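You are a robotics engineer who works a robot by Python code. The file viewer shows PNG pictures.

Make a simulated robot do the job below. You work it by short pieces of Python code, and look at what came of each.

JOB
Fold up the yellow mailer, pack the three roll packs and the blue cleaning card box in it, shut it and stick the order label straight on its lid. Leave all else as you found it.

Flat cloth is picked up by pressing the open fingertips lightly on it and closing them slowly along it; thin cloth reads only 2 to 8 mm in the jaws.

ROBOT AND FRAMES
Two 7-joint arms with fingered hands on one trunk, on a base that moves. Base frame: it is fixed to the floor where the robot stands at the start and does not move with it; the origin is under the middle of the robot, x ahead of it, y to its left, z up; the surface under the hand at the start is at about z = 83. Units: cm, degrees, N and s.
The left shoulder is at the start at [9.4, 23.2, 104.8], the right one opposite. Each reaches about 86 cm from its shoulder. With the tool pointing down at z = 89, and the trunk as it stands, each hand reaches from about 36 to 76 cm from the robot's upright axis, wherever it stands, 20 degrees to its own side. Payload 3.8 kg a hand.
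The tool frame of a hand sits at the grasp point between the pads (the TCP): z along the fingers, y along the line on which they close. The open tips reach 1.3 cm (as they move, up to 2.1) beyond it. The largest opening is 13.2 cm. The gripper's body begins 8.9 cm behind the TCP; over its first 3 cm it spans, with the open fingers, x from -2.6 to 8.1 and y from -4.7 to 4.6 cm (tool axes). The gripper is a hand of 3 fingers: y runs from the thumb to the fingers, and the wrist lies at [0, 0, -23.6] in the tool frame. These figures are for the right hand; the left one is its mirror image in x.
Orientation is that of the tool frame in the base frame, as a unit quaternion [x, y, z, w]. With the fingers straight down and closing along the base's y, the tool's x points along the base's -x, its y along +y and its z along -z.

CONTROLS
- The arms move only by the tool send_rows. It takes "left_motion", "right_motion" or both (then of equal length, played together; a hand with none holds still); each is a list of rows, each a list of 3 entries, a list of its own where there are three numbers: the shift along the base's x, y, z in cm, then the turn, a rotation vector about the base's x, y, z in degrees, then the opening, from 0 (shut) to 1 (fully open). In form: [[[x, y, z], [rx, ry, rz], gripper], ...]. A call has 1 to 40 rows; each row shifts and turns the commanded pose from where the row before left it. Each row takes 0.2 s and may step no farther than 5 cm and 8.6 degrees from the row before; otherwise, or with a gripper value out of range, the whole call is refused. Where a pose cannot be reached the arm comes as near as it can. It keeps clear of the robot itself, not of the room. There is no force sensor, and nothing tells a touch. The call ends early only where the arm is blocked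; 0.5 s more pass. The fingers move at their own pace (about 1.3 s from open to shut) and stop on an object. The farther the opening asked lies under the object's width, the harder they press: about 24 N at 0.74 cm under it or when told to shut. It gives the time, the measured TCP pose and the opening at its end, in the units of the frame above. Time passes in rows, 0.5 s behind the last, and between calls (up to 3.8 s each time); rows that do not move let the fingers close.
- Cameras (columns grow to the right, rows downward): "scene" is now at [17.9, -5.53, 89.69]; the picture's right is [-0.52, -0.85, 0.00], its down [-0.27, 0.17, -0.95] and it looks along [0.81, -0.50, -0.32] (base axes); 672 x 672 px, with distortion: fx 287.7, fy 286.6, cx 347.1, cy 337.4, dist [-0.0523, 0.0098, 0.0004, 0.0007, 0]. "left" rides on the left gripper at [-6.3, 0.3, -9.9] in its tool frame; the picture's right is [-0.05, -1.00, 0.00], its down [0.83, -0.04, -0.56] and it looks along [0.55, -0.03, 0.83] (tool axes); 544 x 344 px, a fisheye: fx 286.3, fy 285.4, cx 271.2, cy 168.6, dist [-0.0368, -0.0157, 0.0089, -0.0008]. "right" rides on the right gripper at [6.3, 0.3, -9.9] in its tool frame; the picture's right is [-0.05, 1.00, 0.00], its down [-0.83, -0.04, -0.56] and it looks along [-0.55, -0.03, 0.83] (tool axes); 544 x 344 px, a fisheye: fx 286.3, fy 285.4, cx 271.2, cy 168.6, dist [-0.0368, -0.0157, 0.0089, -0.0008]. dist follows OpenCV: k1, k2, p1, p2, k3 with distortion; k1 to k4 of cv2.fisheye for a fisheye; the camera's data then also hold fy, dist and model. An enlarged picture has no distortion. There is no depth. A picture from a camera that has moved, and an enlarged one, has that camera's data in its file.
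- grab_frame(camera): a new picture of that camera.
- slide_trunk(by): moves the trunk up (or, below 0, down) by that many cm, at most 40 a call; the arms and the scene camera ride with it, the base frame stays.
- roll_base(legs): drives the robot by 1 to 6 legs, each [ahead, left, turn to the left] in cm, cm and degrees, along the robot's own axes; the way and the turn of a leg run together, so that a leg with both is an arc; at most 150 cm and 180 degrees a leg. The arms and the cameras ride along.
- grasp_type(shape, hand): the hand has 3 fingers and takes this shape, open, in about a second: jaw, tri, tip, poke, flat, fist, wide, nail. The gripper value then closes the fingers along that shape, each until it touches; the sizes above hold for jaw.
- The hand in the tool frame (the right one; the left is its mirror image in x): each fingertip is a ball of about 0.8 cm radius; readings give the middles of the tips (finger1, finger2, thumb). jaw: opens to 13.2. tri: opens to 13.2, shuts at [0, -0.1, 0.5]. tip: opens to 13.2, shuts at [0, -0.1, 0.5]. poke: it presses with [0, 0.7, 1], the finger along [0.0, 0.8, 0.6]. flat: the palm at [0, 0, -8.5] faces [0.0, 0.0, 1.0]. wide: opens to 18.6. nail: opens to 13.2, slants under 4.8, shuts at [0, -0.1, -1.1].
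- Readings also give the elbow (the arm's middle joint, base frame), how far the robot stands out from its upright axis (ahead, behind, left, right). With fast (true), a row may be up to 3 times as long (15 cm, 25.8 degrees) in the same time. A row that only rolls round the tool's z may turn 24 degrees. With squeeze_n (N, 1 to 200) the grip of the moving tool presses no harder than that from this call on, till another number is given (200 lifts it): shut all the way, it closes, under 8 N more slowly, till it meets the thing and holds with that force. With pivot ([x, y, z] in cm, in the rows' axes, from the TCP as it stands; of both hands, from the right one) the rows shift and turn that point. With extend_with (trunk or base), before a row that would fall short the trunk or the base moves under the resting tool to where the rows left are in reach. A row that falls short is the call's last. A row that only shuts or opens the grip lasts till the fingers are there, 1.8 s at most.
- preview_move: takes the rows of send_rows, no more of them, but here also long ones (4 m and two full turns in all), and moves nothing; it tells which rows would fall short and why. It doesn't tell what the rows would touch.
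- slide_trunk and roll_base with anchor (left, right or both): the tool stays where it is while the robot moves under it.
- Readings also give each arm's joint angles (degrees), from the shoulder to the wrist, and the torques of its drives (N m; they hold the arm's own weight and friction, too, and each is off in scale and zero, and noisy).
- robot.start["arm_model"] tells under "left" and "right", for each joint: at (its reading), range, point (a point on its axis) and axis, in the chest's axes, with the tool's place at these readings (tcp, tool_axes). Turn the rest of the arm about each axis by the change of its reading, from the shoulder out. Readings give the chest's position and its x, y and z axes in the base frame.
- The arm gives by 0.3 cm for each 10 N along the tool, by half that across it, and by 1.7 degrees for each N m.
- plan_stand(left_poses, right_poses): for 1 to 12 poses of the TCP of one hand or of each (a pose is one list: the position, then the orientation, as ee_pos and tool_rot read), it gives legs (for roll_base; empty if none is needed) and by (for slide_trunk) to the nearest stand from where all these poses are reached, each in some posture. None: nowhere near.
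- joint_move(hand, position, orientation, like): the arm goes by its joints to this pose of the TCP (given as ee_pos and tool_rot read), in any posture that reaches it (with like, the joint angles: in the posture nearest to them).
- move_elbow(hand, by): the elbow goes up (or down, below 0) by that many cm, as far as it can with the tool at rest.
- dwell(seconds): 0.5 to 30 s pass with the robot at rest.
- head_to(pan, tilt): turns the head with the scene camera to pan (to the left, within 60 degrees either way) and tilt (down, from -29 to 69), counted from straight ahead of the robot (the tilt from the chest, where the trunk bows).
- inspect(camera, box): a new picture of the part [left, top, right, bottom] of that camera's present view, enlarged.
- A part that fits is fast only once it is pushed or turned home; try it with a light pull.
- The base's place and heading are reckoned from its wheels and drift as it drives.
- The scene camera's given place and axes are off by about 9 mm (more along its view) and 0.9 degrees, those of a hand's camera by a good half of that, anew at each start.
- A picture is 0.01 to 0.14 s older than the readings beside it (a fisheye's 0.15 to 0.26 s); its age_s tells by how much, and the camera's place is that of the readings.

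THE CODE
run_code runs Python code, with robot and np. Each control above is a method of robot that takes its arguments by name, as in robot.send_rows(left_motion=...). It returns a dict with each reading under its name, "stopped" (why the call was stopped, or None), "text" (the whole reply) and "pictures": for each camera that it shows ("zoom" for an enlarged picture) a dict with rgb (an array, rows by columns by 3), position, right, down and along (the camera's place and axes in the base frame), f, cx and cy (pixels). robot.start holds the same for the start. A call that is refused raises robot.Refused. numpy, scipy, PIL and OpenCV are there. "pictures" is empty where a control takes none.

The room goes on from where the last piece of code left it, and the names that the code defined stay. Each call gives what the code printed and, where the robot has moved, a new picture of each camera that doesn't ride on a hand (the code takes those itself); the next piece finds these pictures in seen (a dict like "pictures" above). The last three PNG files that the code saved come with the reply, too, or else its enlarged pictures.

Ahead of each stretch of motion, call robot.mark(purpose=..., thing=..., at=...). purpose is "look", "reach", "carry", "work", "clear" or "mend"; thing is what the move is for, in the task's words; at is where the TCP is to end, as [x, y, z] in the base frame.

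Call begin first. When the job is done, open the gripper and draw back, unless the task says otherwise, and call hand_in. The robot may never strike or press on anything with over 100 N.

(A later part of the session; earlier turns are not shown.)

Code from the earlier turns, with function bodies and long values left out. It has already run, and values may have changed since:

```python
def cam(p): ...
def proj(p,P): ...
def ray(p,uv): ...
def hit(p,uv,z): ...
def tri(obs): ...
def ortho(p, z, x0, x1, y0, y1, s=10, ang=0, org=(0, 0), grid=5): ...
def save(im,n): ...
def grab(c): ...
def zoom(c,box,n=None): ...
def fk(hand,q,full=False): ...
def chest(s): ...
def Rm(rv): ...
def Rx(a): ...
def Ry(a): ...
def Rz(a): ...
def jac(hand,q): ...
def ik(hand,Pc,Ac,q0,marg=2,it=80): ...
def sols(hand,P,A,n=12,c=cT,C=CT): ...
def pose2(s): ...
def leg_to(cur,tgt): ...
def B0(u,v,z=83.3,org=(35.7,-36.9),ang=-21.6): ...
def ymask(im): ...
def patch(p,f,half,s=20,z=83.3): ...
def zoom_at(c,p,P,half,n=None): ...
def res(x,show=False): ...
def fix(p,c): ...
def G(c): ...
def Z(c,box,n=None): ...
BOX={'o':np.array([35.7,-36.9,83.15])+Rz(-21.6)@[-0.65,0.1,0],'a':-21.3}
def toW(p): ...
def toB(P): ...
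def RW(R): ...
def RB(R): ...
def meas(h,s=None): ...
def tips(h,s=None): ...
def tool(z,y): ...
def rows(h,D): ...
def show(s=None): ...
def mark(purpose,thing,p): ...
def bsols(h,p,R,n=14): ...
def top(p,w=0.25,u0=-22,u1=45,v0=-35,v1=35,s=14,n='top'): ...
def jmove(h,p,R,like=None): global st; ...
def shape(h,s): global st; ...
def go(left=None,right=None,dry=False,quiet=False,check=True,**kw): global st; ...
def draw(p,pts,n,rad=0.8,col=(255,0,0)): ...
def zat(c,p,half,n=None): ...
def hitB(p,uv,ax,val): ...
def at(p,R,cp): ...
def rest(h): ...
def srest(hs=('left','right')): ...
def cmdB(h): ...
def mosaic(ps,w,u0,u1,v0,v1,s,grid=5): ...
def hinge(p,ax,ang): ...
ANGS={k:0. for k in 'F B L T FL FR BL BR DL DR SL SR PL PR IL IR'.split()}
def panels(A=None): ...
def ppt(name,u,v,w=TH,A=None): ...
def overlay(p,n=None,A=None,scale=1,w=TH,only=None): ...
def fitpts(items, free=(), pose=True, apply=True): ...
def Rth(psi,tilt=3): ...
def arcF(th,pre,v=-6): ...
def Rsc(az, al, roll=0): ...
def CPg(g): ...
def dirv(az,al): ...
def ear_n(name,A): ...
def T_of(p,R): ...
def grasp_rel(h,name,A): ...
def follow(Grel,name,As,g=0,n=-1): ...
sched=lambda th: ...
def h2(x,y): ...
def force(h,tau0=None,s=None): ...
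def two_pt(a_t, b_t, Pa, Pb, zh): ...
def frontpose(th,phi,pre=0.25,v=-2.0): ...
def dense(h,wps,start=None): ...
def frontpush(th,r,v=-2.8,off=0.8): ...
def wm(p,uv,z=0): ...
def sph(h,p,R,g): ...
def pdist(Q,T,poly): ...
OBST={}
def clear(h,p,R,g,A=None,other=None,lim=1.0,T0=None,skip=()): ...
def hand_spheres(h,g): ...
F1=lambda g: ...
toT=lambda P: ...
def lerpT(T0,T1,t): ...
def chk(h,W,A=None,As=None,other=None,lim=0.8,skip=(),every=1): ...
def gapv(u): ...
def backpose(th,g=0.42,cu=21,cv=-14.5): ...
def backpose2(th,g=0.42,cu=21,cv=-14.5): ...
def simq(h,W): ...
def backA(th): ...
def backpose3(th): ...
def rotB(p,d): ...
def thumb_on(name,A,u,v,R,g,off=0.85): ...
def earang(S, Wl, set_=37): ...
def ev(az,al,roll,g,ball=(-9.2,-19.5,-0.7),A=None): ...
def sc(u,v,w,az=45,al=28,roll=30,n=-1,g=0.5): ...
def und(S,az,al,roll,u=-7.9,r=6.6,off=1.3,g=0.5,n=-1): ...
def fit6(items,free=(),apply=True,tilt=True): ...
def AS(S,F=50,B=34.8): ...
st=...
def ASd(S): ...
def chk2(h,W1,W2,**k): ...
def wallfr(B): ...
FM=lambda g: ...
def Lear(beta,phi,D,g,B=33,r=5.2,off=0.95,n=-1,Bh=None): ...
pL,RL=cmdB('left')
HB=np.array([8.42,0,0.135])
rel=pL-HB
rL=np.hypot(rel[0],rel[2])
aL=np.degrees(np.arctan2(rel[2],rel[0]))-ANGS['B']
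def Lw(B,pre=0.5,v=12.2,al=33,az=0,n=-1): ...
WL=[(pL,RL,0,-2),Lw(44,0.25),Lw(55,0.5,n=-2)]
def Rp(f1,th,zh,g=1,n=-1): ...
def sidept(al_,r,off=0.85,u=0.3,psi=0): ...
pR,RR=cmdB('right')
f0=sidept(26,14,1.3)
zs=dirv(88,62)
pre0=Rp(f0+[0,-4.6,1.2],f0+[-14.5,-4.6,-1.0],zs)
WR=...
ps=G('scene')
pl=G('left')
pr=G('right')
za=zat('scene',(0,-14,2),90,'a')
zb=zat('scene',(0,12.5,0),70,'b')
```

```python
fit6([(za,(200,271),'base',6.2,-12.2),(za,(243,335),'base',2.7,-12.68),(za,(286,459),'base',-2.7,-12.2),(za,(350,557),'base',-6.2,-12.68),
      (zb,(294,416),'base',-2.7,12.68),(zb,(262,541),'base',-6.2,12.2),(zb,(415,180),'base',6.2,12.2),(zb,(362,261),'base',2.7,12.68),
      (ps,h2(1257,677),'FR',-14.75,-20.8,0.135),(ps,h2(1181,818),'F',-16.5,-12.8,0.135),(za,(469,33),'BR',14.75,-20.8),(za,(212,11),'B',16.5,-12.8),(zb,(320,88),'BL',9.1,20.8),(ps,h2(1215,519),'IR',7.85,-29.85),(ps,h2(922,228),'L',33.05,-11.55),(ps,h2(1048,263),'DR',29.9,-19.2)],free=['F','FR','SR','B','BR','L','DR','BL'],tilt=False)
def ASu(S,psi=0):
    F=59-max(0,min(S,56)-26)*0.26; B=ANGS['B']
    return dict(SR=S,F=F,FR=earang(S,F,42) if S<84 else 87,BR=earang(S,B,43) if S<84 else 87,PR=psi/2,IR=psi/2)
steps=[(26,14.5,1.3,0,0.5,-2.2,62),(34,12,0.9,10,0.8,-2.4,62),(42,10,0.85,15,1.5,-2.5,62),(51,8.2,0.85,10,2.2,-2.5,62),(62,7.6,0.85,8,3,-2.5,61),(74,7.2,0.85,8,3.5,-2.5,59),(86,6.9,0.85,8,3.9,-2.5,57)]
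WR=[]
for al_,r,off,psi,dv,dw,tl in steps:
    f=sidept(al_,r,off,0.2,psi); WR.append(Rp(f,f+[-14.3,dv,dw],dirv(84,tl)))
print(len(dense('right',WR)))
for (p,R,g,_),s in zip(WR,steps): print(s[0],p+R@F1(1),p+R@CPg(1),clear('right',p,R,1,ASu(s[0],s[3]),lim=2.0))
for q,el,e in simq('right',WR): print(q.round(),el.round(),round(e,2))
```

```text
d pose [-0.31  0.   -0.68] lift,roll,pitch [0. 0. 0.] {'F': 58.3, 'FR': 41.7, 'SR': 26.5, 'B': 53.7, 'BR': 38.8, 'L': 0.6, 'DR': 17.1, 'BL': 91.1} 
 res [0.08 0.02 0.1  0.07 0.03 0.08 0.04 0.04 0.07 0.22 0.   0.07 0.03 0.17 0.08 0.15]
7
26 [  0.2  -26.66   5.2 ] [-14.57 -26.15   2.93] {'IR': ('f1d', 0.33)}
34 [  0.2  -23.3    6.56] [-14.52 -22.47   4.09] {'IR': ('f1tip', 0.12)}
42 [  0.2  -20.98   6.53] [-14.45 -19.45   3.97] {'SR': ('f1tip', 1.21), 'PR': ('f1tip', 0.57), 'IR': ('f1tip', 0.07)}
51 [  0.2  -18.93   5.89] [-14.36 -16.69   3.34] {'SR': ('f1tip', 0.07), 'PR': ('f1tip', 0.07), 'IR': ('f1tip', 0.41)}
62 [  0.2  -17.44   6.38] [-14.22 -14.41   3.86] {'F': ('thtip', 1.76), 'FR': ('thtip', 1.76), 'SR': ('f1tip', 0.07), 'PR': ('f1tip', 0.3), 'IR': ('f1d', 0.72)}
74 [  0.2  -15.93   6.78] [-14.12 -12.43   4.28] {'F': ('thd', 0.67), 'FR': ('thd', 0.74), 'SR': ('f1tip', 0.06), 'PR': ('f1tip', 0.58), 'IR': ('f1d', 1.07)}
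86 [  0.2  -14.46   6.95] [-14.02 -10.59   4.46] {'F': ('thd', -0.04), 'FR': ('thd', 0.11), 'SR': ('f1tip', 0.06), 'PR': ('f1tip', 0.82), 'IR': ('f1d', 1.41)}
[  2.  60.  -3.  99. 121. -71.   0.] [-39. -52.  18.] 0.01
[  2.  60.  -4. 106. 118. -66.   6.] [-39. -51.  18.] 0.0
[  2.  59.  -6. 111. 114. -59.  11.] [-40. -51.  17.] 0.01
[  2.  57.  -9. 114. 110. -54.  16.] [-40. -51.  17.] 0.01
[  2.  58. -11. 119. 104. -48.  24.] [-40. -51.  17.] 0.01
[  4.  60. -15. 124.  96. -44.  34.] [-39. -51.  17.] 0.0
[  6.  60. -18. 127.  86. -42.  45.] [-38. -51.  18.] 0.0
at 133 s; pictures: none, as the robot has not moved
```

```python
WR=[]
for i,(al_,r,off,psi,dv,dw,tl) in enumerate(steps):
    f=sidept(al_,r,off,-0.2-0.15*i,psi); WR.append(Rp(f,f+[-14.3,dv,dw],dirv(84,tl),n=-2 if i in(0,1,6) else -1))
for (p,R,g,_),s in zip(WR,steps):
    S_,n_=sph('right',p,R,1); T_,poly=panels(ASu(s[0],0))['IR']; d=pdist(S_[:,:3],T_,poly)-S_[:,3]
    print(s[0],[(n,round(x,1)) for n,x in zip(n_,d) if x<2.5 and n[:2] not in('f1','f2')][:4],{k:v for k,v in clear('right',p,R,1,ASu(s[0],s[3]),lim=1).items() if k[0]=='F'})
mark('work','right side wall of the yellow mailer',WR[-1][0])
go(right=WR)
ANGS.update(ASu(86,6))
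ps=G('scene'); pr=G('right'); overlay(ps,'a',scale=2); overlay(pr,'c',scale=2)
```

```text
26 [] {}
34 [] {}
42 [] {}
51 [('cam', np.float64(2.1)), ('cam', np.float64(0.9))] {}
62 [('cam', np.float64(2.4)), ('cam', np.float64(1.0)), ('cam', np.float64(2.3))] {}
74 [('cam', np.float64(2.1))] {}
86 [] {}
left tcp [ 8.39 12.12  7.49] err [ 0.54 -0.17  0.47] rot err [-0.17 -0.69 -0.23] w 0.78 
  tips [[9.62, 12.96, 7.92], [7.6, 12.95, 6.54], [8.45, 11.6, 7.43]] 
  q [103.7, 47.6, -107.9, 111.9, -127.7, 58.2, 12.7] elbow [-11.69  36.76  43.09] 
  tau [11.7, 1.25, 3.1, 3.04, 1.03, -0.51, -0.06]
right tcp [ -8.1  -13.19   5.47] err [0.25 0.02 0.04] rot err [ 0.05 -0.45 -0.37] w 13.06 
  tips [[-0.77, -14.54, 7.03], [-1.05, -15.73, 5.03], [-15.03, -10.48, 4.48]] 
  q [4.3, 60.6, -18.3, 128.7, 84.7, -40.5, 45.8] elbow [-38.63 -51.18  17.84] 
  tau [5.77, 7.01, 3.9, 4.78, 0.38, 0.61, -0.22]
at 136 s; pictures: scene, a.png, c.png
```

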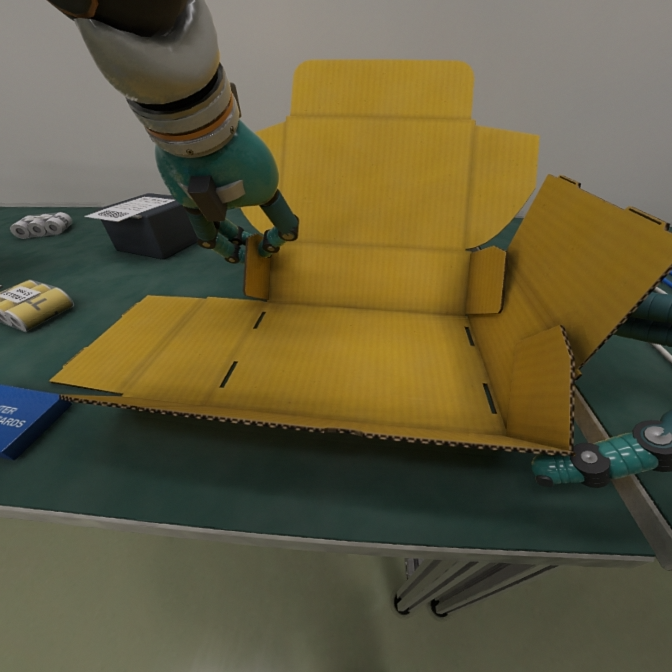

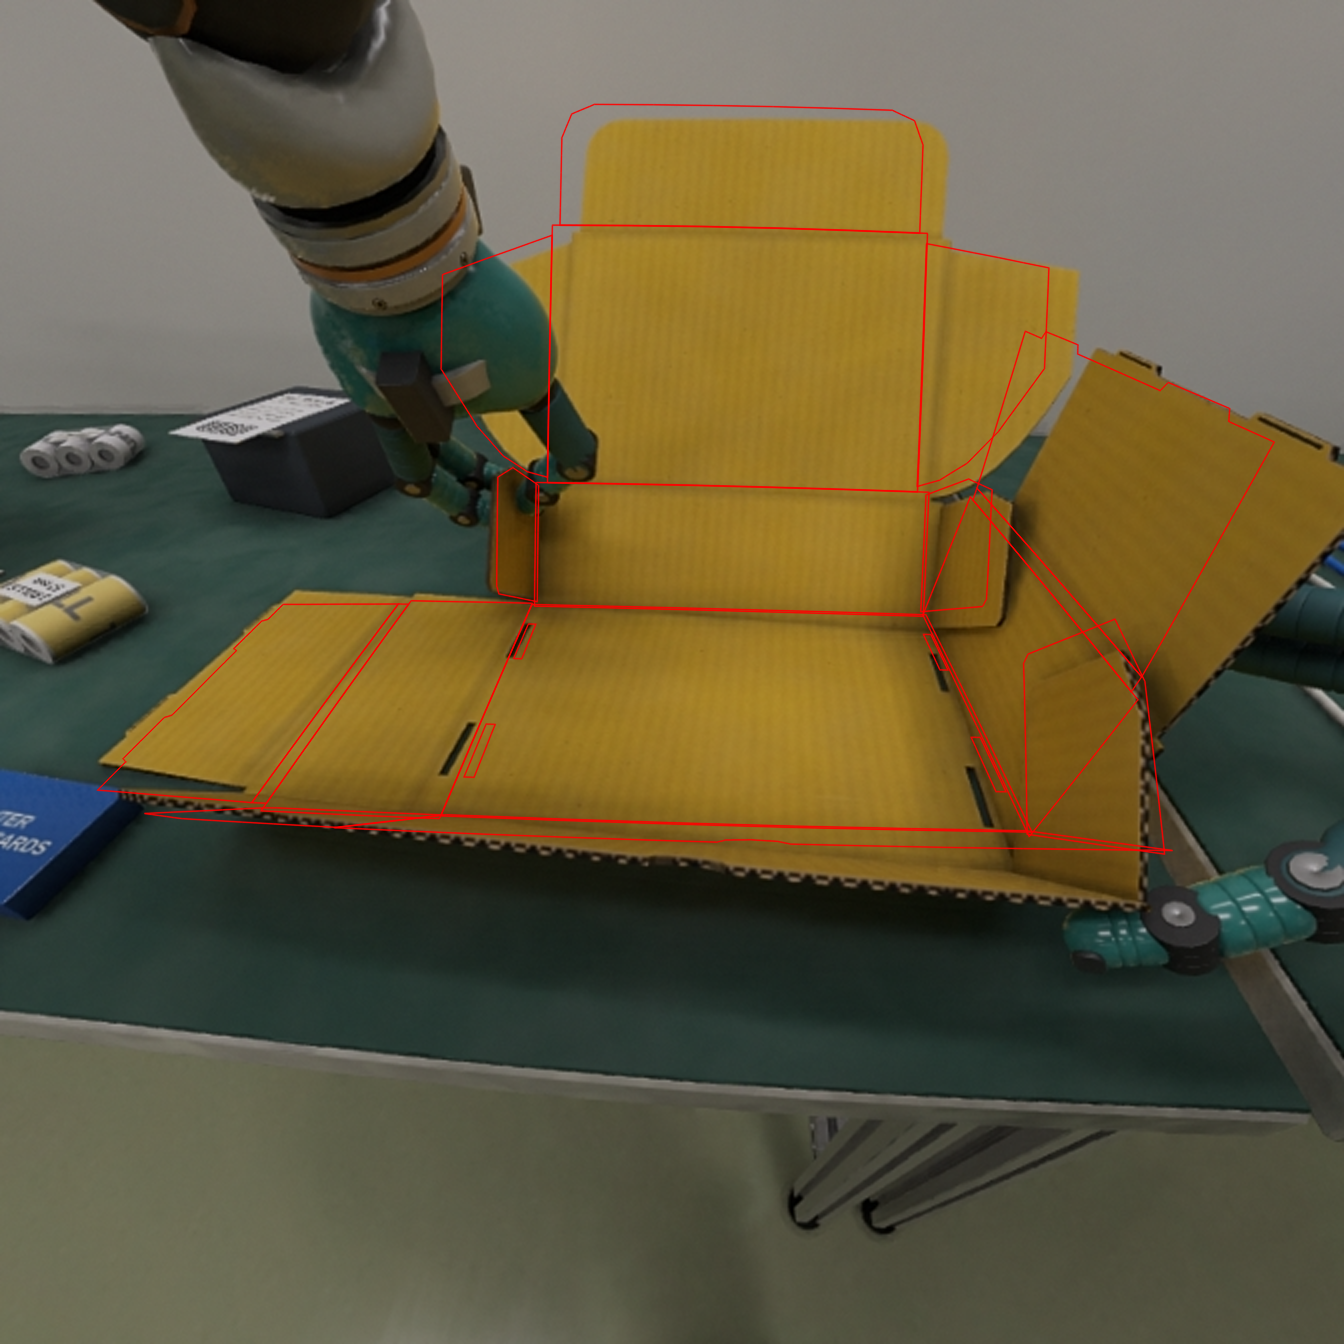

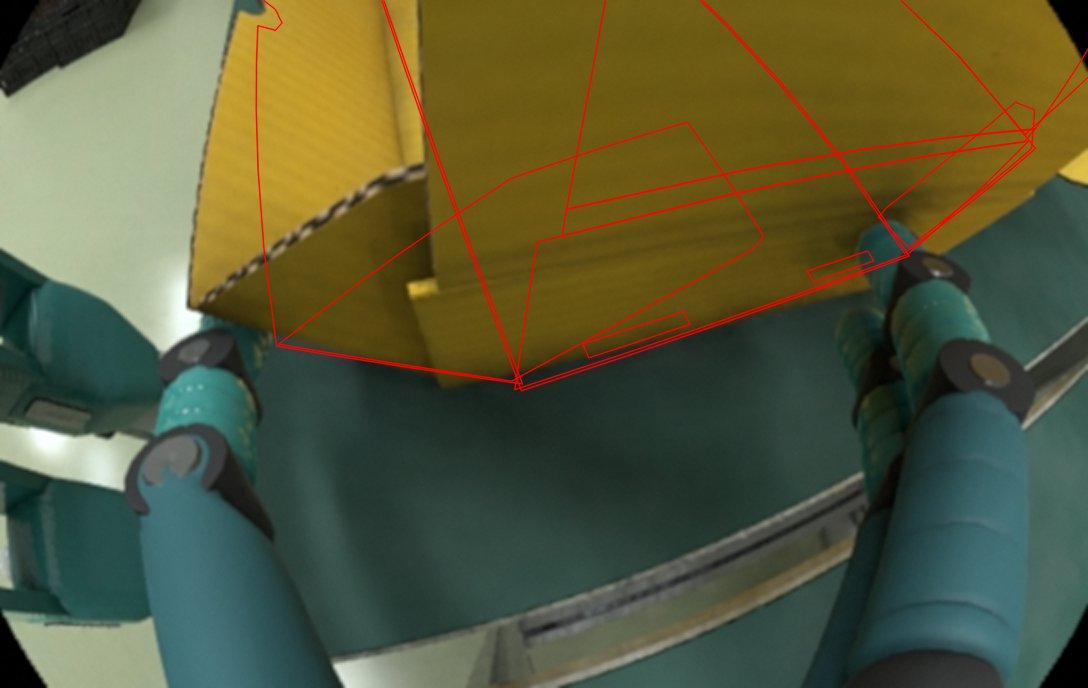

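```python
za=zat('scene',(-2,-13,4),110,'a'); zb=zat('scene',(0,13,0),70,'b')
```

```text
at 136 s; pictures: a.png, b.png
```

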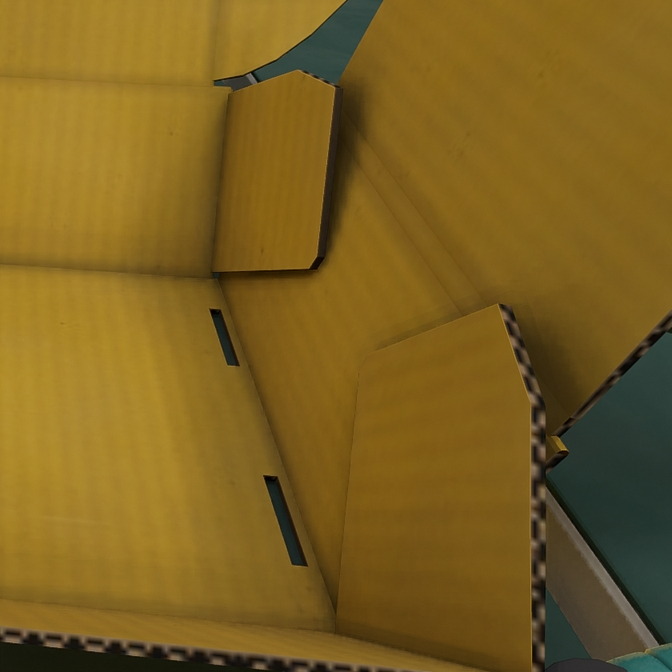

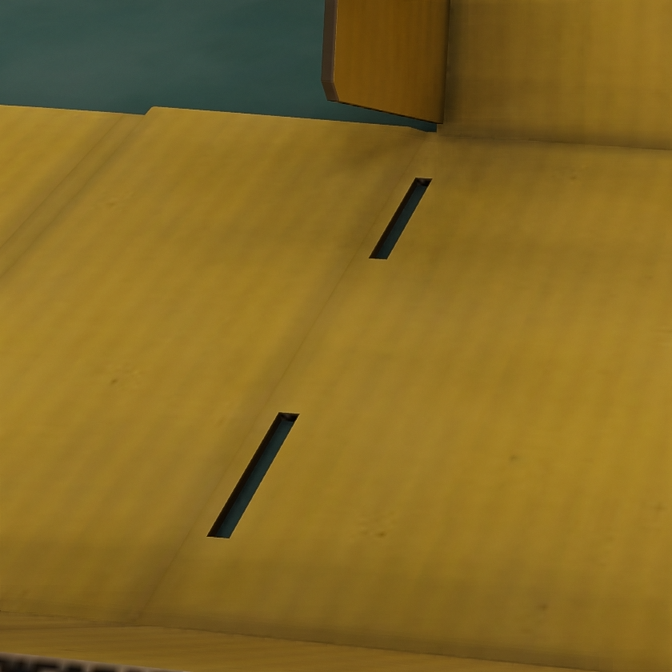

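```python
fit6([(za,(209,309),'base',6.2,-12.2),(za,(239,365),'base',2.7,-12.68),(za,(263,476),'base',-2.7,-12.2),(za,(308,565),'base',-6.2,-12.68),
      (zb,(278,413),'base',-2.7,12.68),(zb,(229,537),'base',-6.2,12.2),(zb,(432,179),'base',6.2,12.2),(zb,(368,258),'base',2.7,12.68),
      (za,(499,304),'FR',-14.75,-20.8),(ps,h2(1142,905),'F',-16.5,-12.8,0.135),(pr,h2(192,305),'F',-16.5,-12.8,0.135),(za,(335,87),'BR',14.75,-20.8),(za,(229,87),'B',16.5,-12.8),(zb,(333,82),'BL',9.1,20.8),
      (ps,h2(1094,350),'IR',7.85,-29.85),(za,(568,451),'SR',-8.57,-21.25,0),(pr,h2(408,296),'SR',-8.57,-21.25,0),(pr,h2(440,386),'SR',-8.57,-13.1,0),(pr,h2(1034,194),'SR',8.57,-21.25,0),(ps,h2(947,240),'L',33.05,-11.55),(ps,h2(1078,270),'DR',29.9,-19.2)],free=['F','FR','SR','B','BR','L','DR','BL','IR'])
print(toB(tips('right')),toB(tips('left')),BOX)
overlay(ps,'a',scale=2)
```

```text
d pose [-0.94  0.66 -4.42] lift,roll,pitch [-0.04  0.24 -0.4 ] {'F': 53.3, 'FR': 83.5, 'SR': 77.5, 'B': 52.6, 'BR': 83.2, 'L': 0.1, 'DR': 22.1, 'BL': 92.1, 'IR': 4.1} 
 res [0.09 0.04 0.09 0.02 0.11 0.15 0.06 0.05 0.07 0.18 0.06 0.05 0.15 0.03 0.04 0.21 0.06 0.24 0.31 0.19 0.11]
[[  1.35 -15.14   7.03]
 [  1.16 -16.35   5.03]
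 [-13.19 -12.19   4.48]] [[ 9.59 13.08  7.92]
 [ 7.57 12.92  6.54]
 [ 8.52 11.63  7.43]] {'o': array([ 30.91, -35.86,  83.15]), 'a': np.float64(-26.971114449537623)}
at 136 s; pictures: a.png
```

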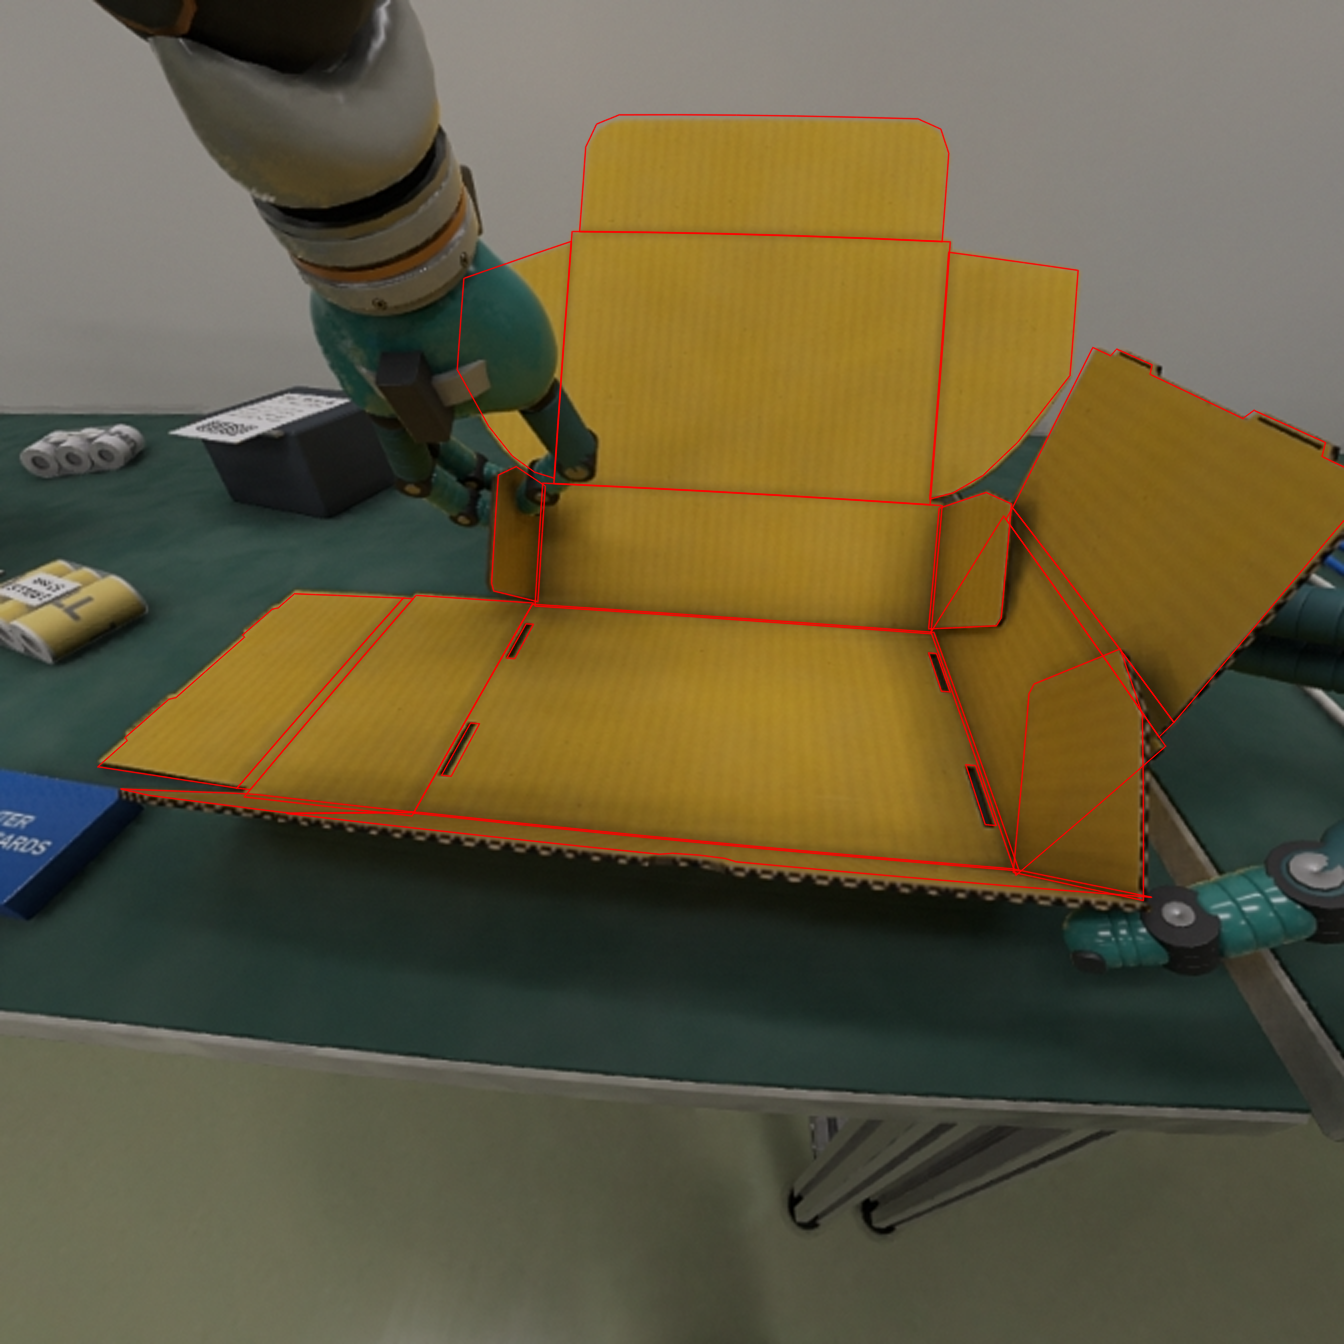

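```python
print(cmdB('left')[0],cmdB('right')[0])
aL,rL=37.1,7.35
def Lw2(B,beta=97,de=(-0.55,-0.5),al=33,az=0,n=-1):
    d=rL*np.sin(np.radians(aL))/np.sin(np.radians(97)); r=rL*np.cos(np.radians(aL)); H,e,nn=wallfr(B); b=np.radians(beta)
    p=H+r*e+d*(np.array([0,1,0])*np.cos(b)+nn*np.sin(b))+[de[0],0,de[1]]
    return (p,tool(dirv(az,al),Rz(az)@[0,1,0]),0,n)
WL=[Lw2(62,az=4),Lw2(71,de=(-0.45,-0.5),az=4),Lw2(80,100,de=(-0.4,-0.45),az=5),Lw2(87,110,de=(-0.4,-0.4),az=7),Lw2(91.2,118,de=(-0.55,-0.65),az=10,n=-2)]
def gfor(a,b): return float(np.clip((np.sqrt(np.sum((np.array(a)-b)**2)-1.49)-1.85)/13.1,0,1))
def Rq(f1,th,zh,n=-1,ft=F1):
    g=gfor(f1,th); p,R=two_pt(CPg(g),ft(g),th,f1,zh); return (p,R,g,n)
WR=[Rq((1.2,-15.0,7.0),(-12.9,-11.6,4.5),dirv(86,57),-2),Rq((1.0,-14.7,7.0),(-11.4,-11.0,4.7),dirv(85,56),-2),Rq((0.8,-14.4,7.0),(-9.8,-10.8,5.0),dirv(84,55),-3)]
for w,A in zip(WR,[dict(F=55,SR=79,B=71),dict(F=68,SR=82,B=87),dict(F=87,SR=86,B=91,FR=89,BR=89)]): print(w[0],w[2],clear('right',w[0],w[1],w[2],A,lim=1))
print(WL[-1][0],clear('left',WL[-1][0],WL[-1][1],0,dict(B=91.2,BL=118,F=87),lim=2))
go(left=WL,right=WR,dry=True)
```

```text
[ 7.87 12.28  7.02] [ -6.32 -14.4    5.43]
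[ -6.   -13.99   5.47] 0.9784206558721497 {'F': ('thd', -0.04), 'FR': ('thd', -0.06), 'BR': ('f1tip', 0.82), 'SR': ('f1tip', -0.28), 'PR': ('f1d', 0.45), 'IR': ('f1d', 0.91)}
[ -5.4  -13.53   5.57] 0.8577291853665955 {'F': ('thtip', 0.07), 'FR': ('thd', 0.22), 'BR': ('f1tip', 0.02), 'SR': ('f1tip', -0.21), 'PR': ('f1tip', 0.58)}
[ -4.74 -13.27   5.73] 0.7218467933757853 {'F': ('thtip', 0.14), 'BR': ('f1tip', 0.58), 'SR': ('f1tip', -0.03), 'PR': ('f1tip', 0.75)}
[ 3.8  10.7   5.26] {'BL': ('thtip', -0.33)}
7 rows; every row is in reach
at 136 s; pictures: scene
```

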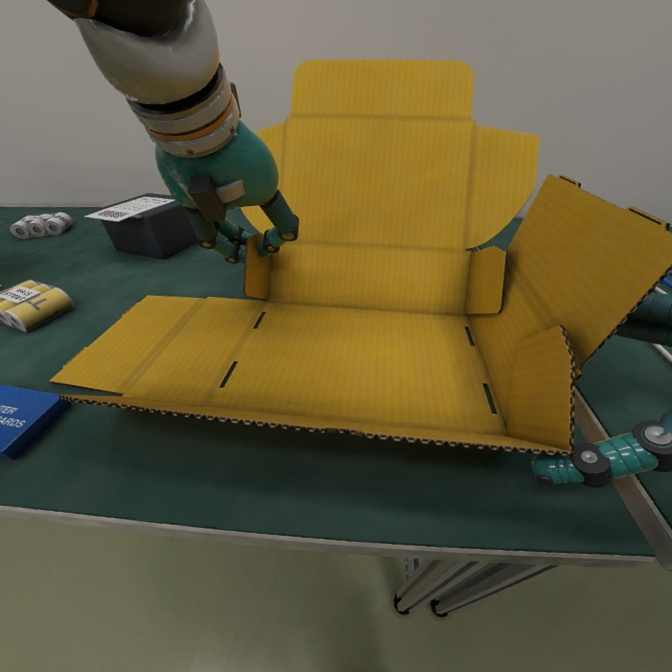

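```python
WR[0]=WR[0][:3]+(-5,)
mark('work','back and front walls of the yellow mailer',WR[-1][0])
go(left=WL,right=WR)
ANGS.update(F=87,SR=86,B=91,FR=89,BR=89,BL=118)
ps=G('scene'); pr=G('right'); pl=G('left'); overlay(ps,'a',scale=2); overlay(pr,'c',scale=2); overlay(pl,'b',scale=2)
```

```text
left tcp [ 4.39 10.77  5.88] err [0.59 0.07 0.62] rot err [ 0.33 -1.17  0.15] w 0.85 
  tips [[5.4, 12.06, 6.17], [3.47, 11.37, 4.94], [4.54, 10.27, 5.82]] 
  q [101.3, 44.0, -106.6, 117.8, -131.6, 68.2, 24.7] elbow [-12.53  33.52  41.39] 
  tau [10.42, -1.47, 4.59, 4.58, 0.8, -2.41, -0.21]
right tcp [ -4.64 -13.69   5.76] err [ 0.1  -0.41  0.03] rot err [-0.09 -0.18 -0.49] w 5.91 
  tips [[0.11, -14.51, 6.86], [-1.88, -15.19, 4.84], [-7.77, -12.02, 5.15]] 
  q [5.0, 56.0, -18.3, 132.7, 65.2, -43.5, 67.0] elbow [-33.3  -53.18  16.03] 
  tau [6.52, 4.72, 4.09, 6.4, 0.5, 1.71, -0.45]
at 138 s; pictures: scene, a.png, c.png, b.png
```

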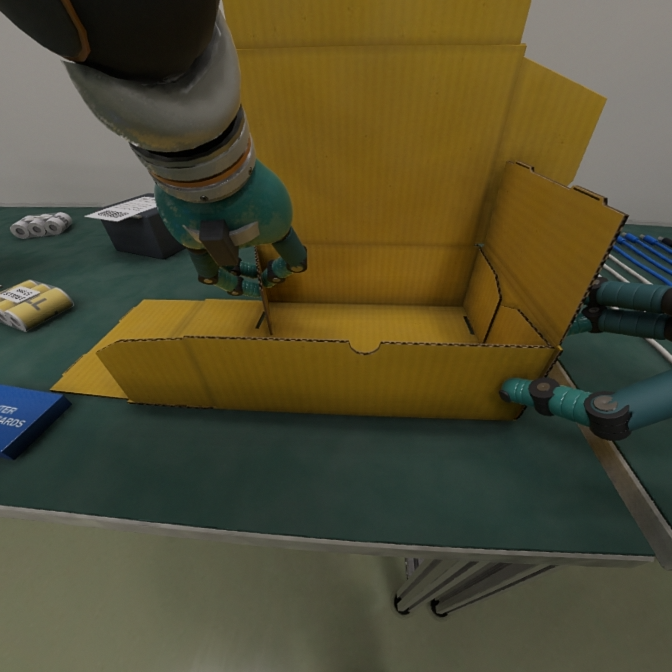

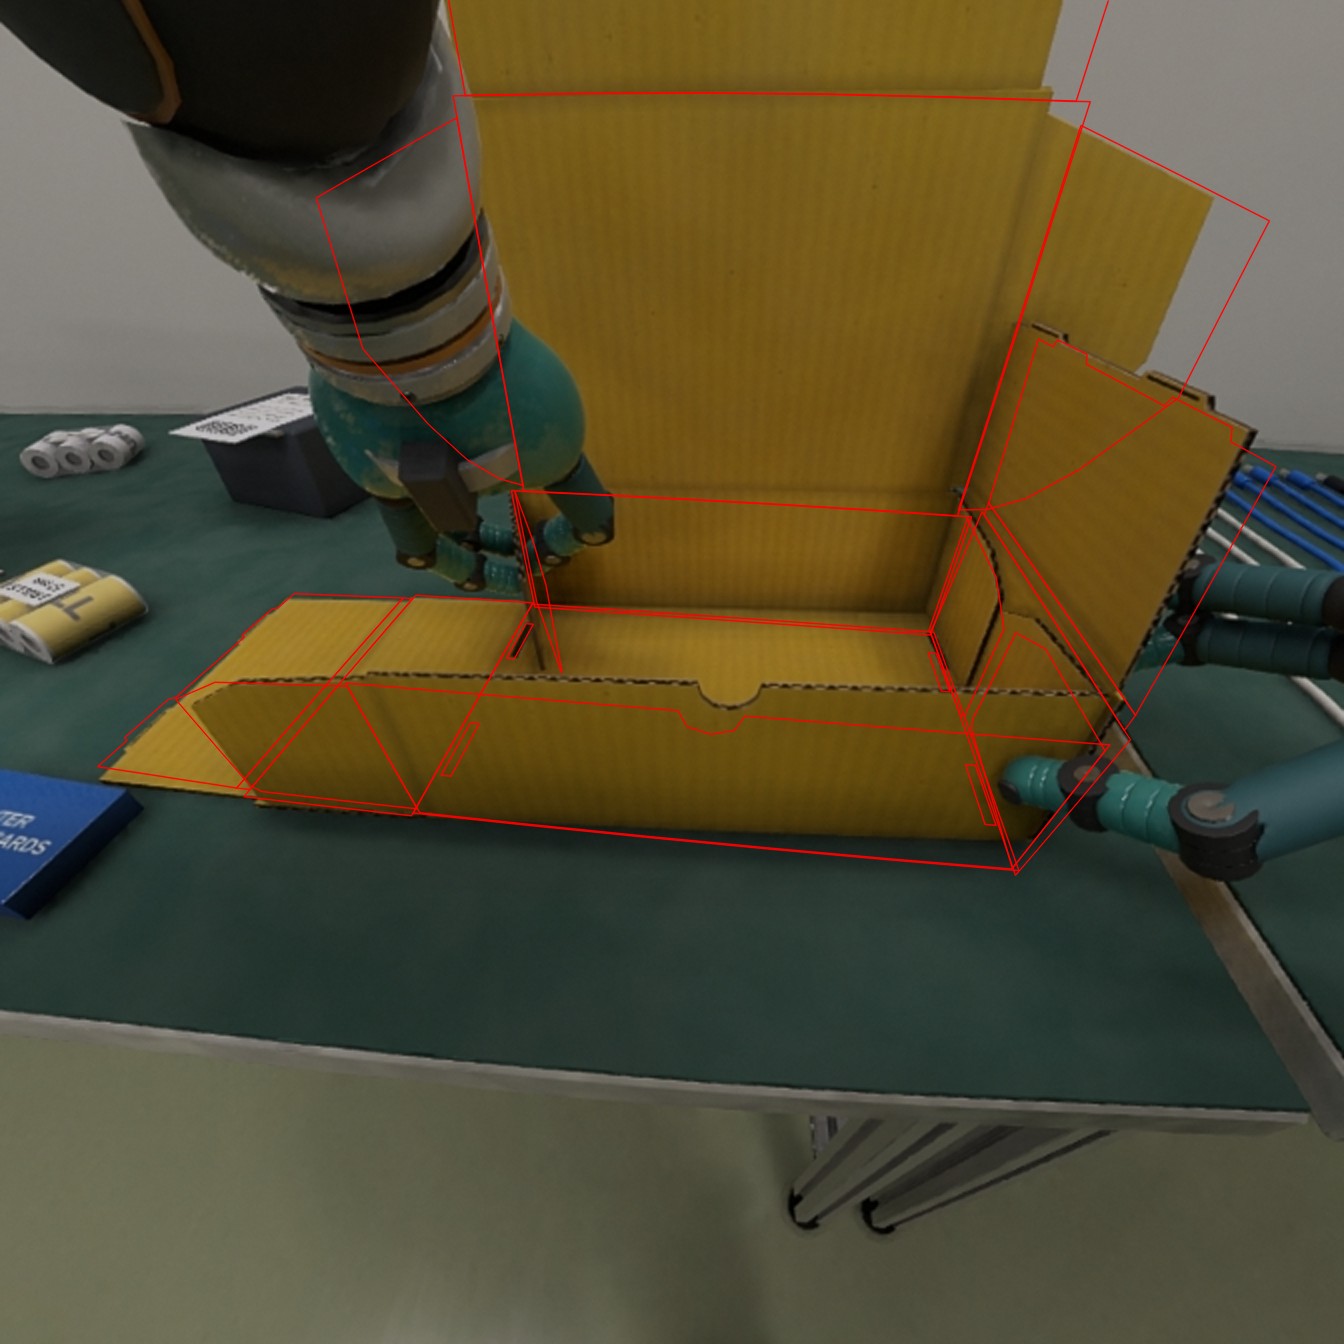

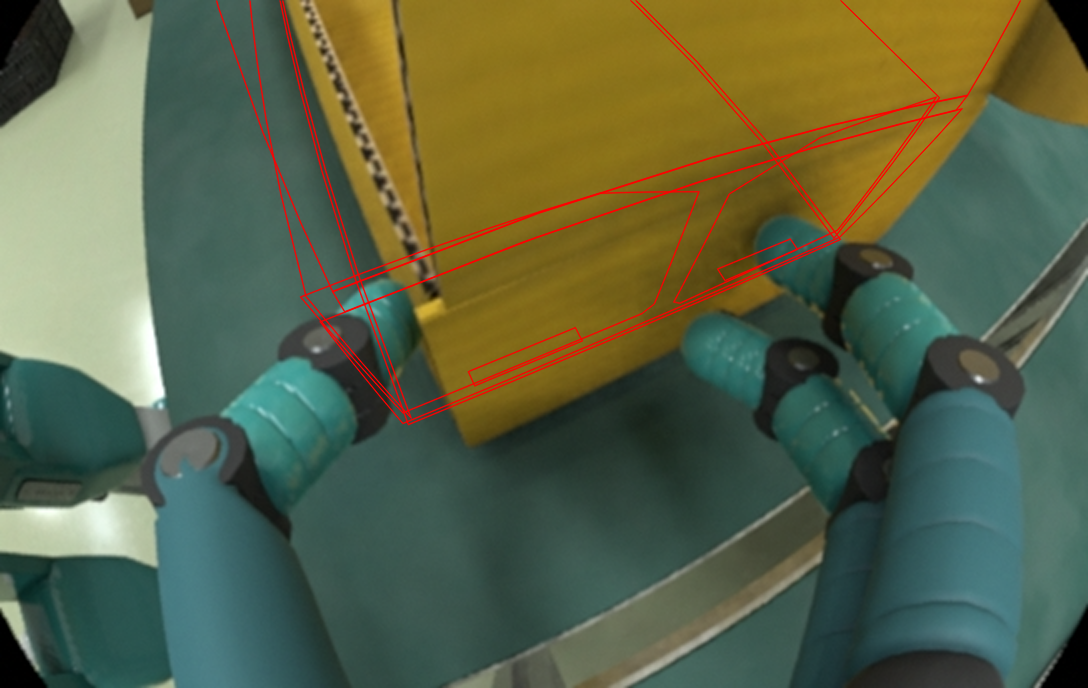

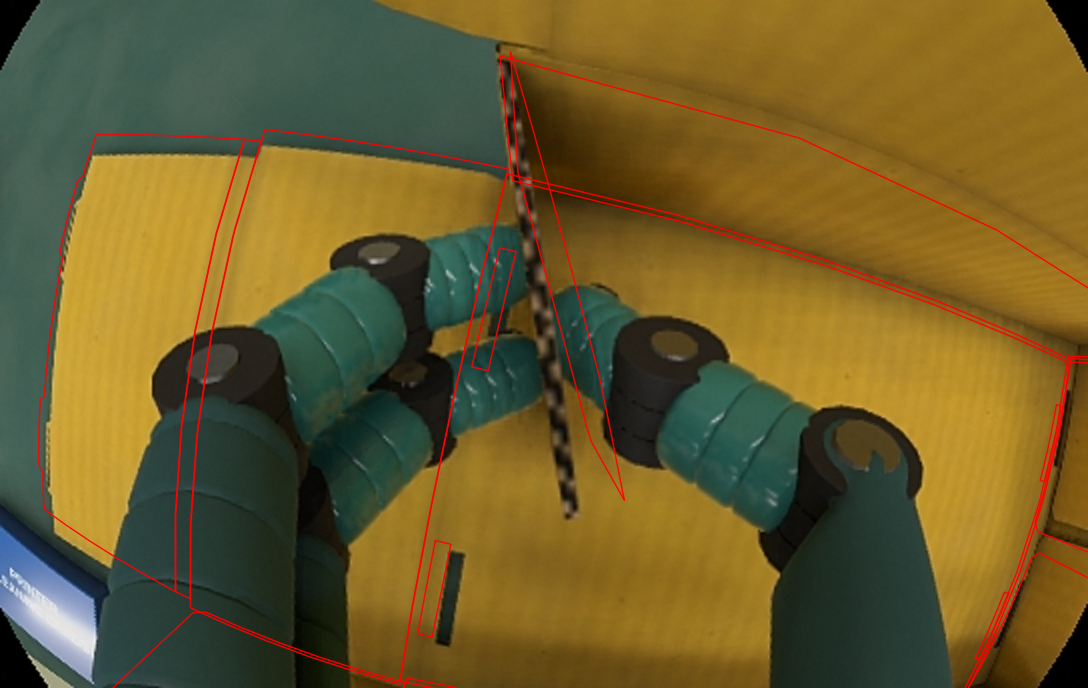

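```python
print(st['text'])
ps=G('scene'); za=zat('scene',(0,-12.5,7),125,'a'); zb=zat('scene',(0,12.5,3),100,'b'); zc=zat('left',(0,-12.5,5),70,'c')
```

```text
t: 138.2
left_ee_pos: [39.71, -28.25, 89.03]
left_tool_rot: [0.14, 0.945, -0.042, 0.291]
left_grip_width: 0.85
left_shape: jaw
left_fingertips: [[-1.17, 1.09, 0.45], [1.19, 0.75, 0.33], [-0.01, -0.52, 0.08]]
left_joint angles: [101.3, 44.0, -106.6, 117.8, -131.6, 68.2, 24.7]
left_joint torques: [10.42, -1.47, 4.59, 4.58, 0.8, -2.41, -0.21]
left_elbow: [34.95, -0.3, 124.54]
right_ee_pos: [20.57, -45.95, 88.91]
right_tool_rot: [0.818, 0.321, 0.461, -0.123]
right_grip_width: 5.91
right_shape: jaw
right_fingertips: [[1.15, 4.78, 0.57], [-1.18, 3.03, 0.41], [-0.06, -3.58, 0.4]]
right_joint angles: [5.0, 56.0, -18.3, 132.7, 65.2, -43.5, 67.0]
right_joint torques: [6.52, 4.72, 4.09, 6.4, 0.5, 1.71, -0.45]
right_elbow: [-22.89, -68.15, 99.18]
left joints allow a turn about the tool's z of: [230.0, -200.0]
right joints allow a turn about the tool's z of: [140.0, -360.0]
trunk travel left (down, up): [-47.8, 0.3]
robot x, y, heading: [-7.85, -19.84, -20.8]
stands out: [50.1, 28.0, 40.7, 58.3]
chest position: [-9.69, -19.27, 118.28]
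chest axes: [[0.9268, -0.3524, -0.1301], [0.3554, 0.9347, 0.0003], [0.1215, -0.0465, 0.9915]]
head pan, tilt: [-0.1, 39.9]
at 138 s; pictures: a.png, b.png, c.png
```

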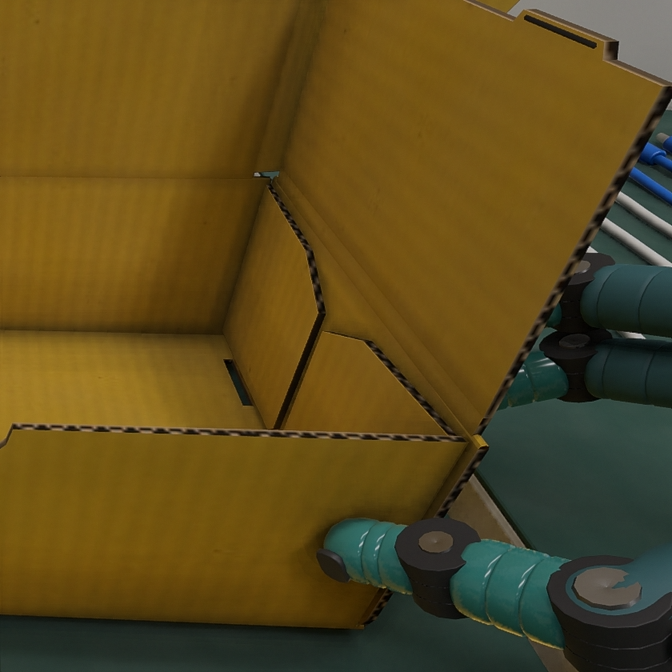

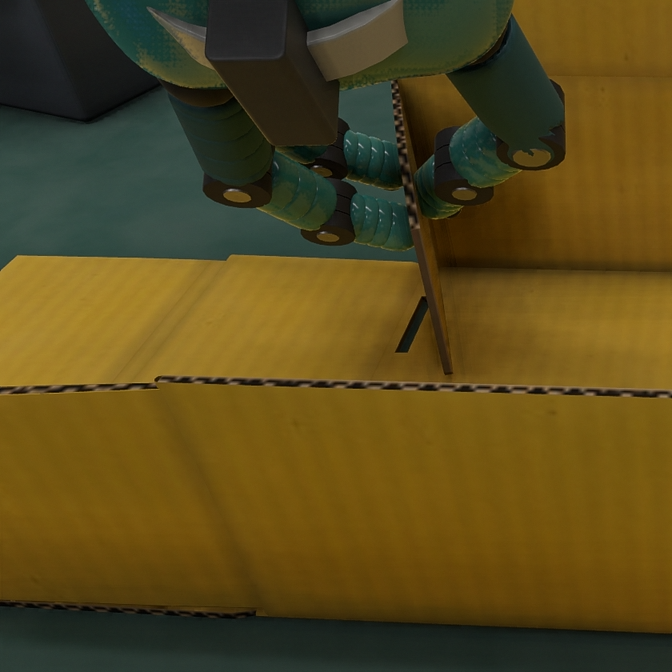

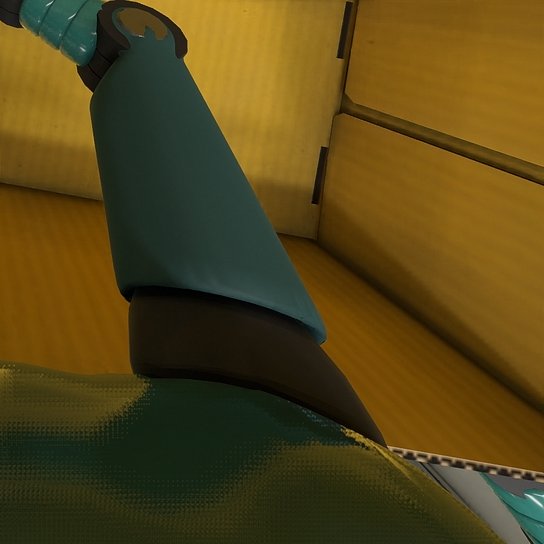

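```python
ANGS.update(F=90,SR=90,B=90,IR=3,PR=2,BL=112,FR=90,BR=90)
fit6([(za,(224,359),'base',6.2,-12.2),(za,(243,405),'base',2.7,-12.2),(zb,(395,352),'base',2.7,12.68),(zb,(408,352),'base',2.7,12.2),(zb,(421,297),'base',6.2,12.68),
      (za,(362,629),'SR',-8.57,-13.1,0),(za,(488,446),'SR',-8.57,-21.25,0),(pr,h2(418,316),'SR',-8.57,-21.25,0),(pr,h2(470,446),'SR',-8.57,-13.1,0),
      (za,(12,428),'F',-16.5,-1.1,0.135),(zb,(158,379),'F',-16.5,12.8,0.135),(za,(668,87),'IR',-7.85,-29.85,0.135),(ps,h2(1016,323),'IR',7.85,-29.85,0.135),(za,(272,179),'B',16.5,-12.8),
      (ps,h2(1052,88),'L',33.05,-12.05),(ps,h2(1213,198),'DR',29.9,-19.2),(zb,(447,373),'BL',8.8,20.6,0.135),(ps,h2(101,779),'IL',-7.85,29.85),(zb,(17,256),'IL',7.85,29.85),(zb,(230,255),'SL',8.57,21.25)],free=['F','SR','B','L','DR','BL','IR'],tilt=False)
print(toB(tips('right')),toB(tips('left')),BOX,cmdB('right')[0],cmdB('left')[0])
overlay(ps,'a',scale=2); overlay(za,'b')
```

```text
d pose [ 0.88 -0.42  3.28] lift,roll,pitch [ 0. -0. -0.] {'F': 91.0, 'SR': 90.1, 'B': 88.1, 'L': -2.8, 'DR': 46.7, 'BL': 108.2, 'IR': 0.9} 
 res [0.34 0.29 0.08 0.07 0.11 0.02 0.18 0.18 0.28 0.34 0.28 0.28 0.32 0.4  0.82 0.13 0.03 0.11 0.07 0.07]
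[[ -1.57 -14.03   6.86]
 [ -3.6  -14.59   4.84]
 [ -9.31 -11.09   5.15]] [[ 5.22 12.2   6.17]
 [ 3.26 11.62  4.94]
 [ 4.26 10.46  5.82]] {'o': array([ 31.51, -36.63,  83.15]), 'a': np.float64(-23.689876555156715)} [ -6.35 -12.51   5.73] [ 3.55 10.94  5.26]
at 138 s; pictures: a.png, b.png
```

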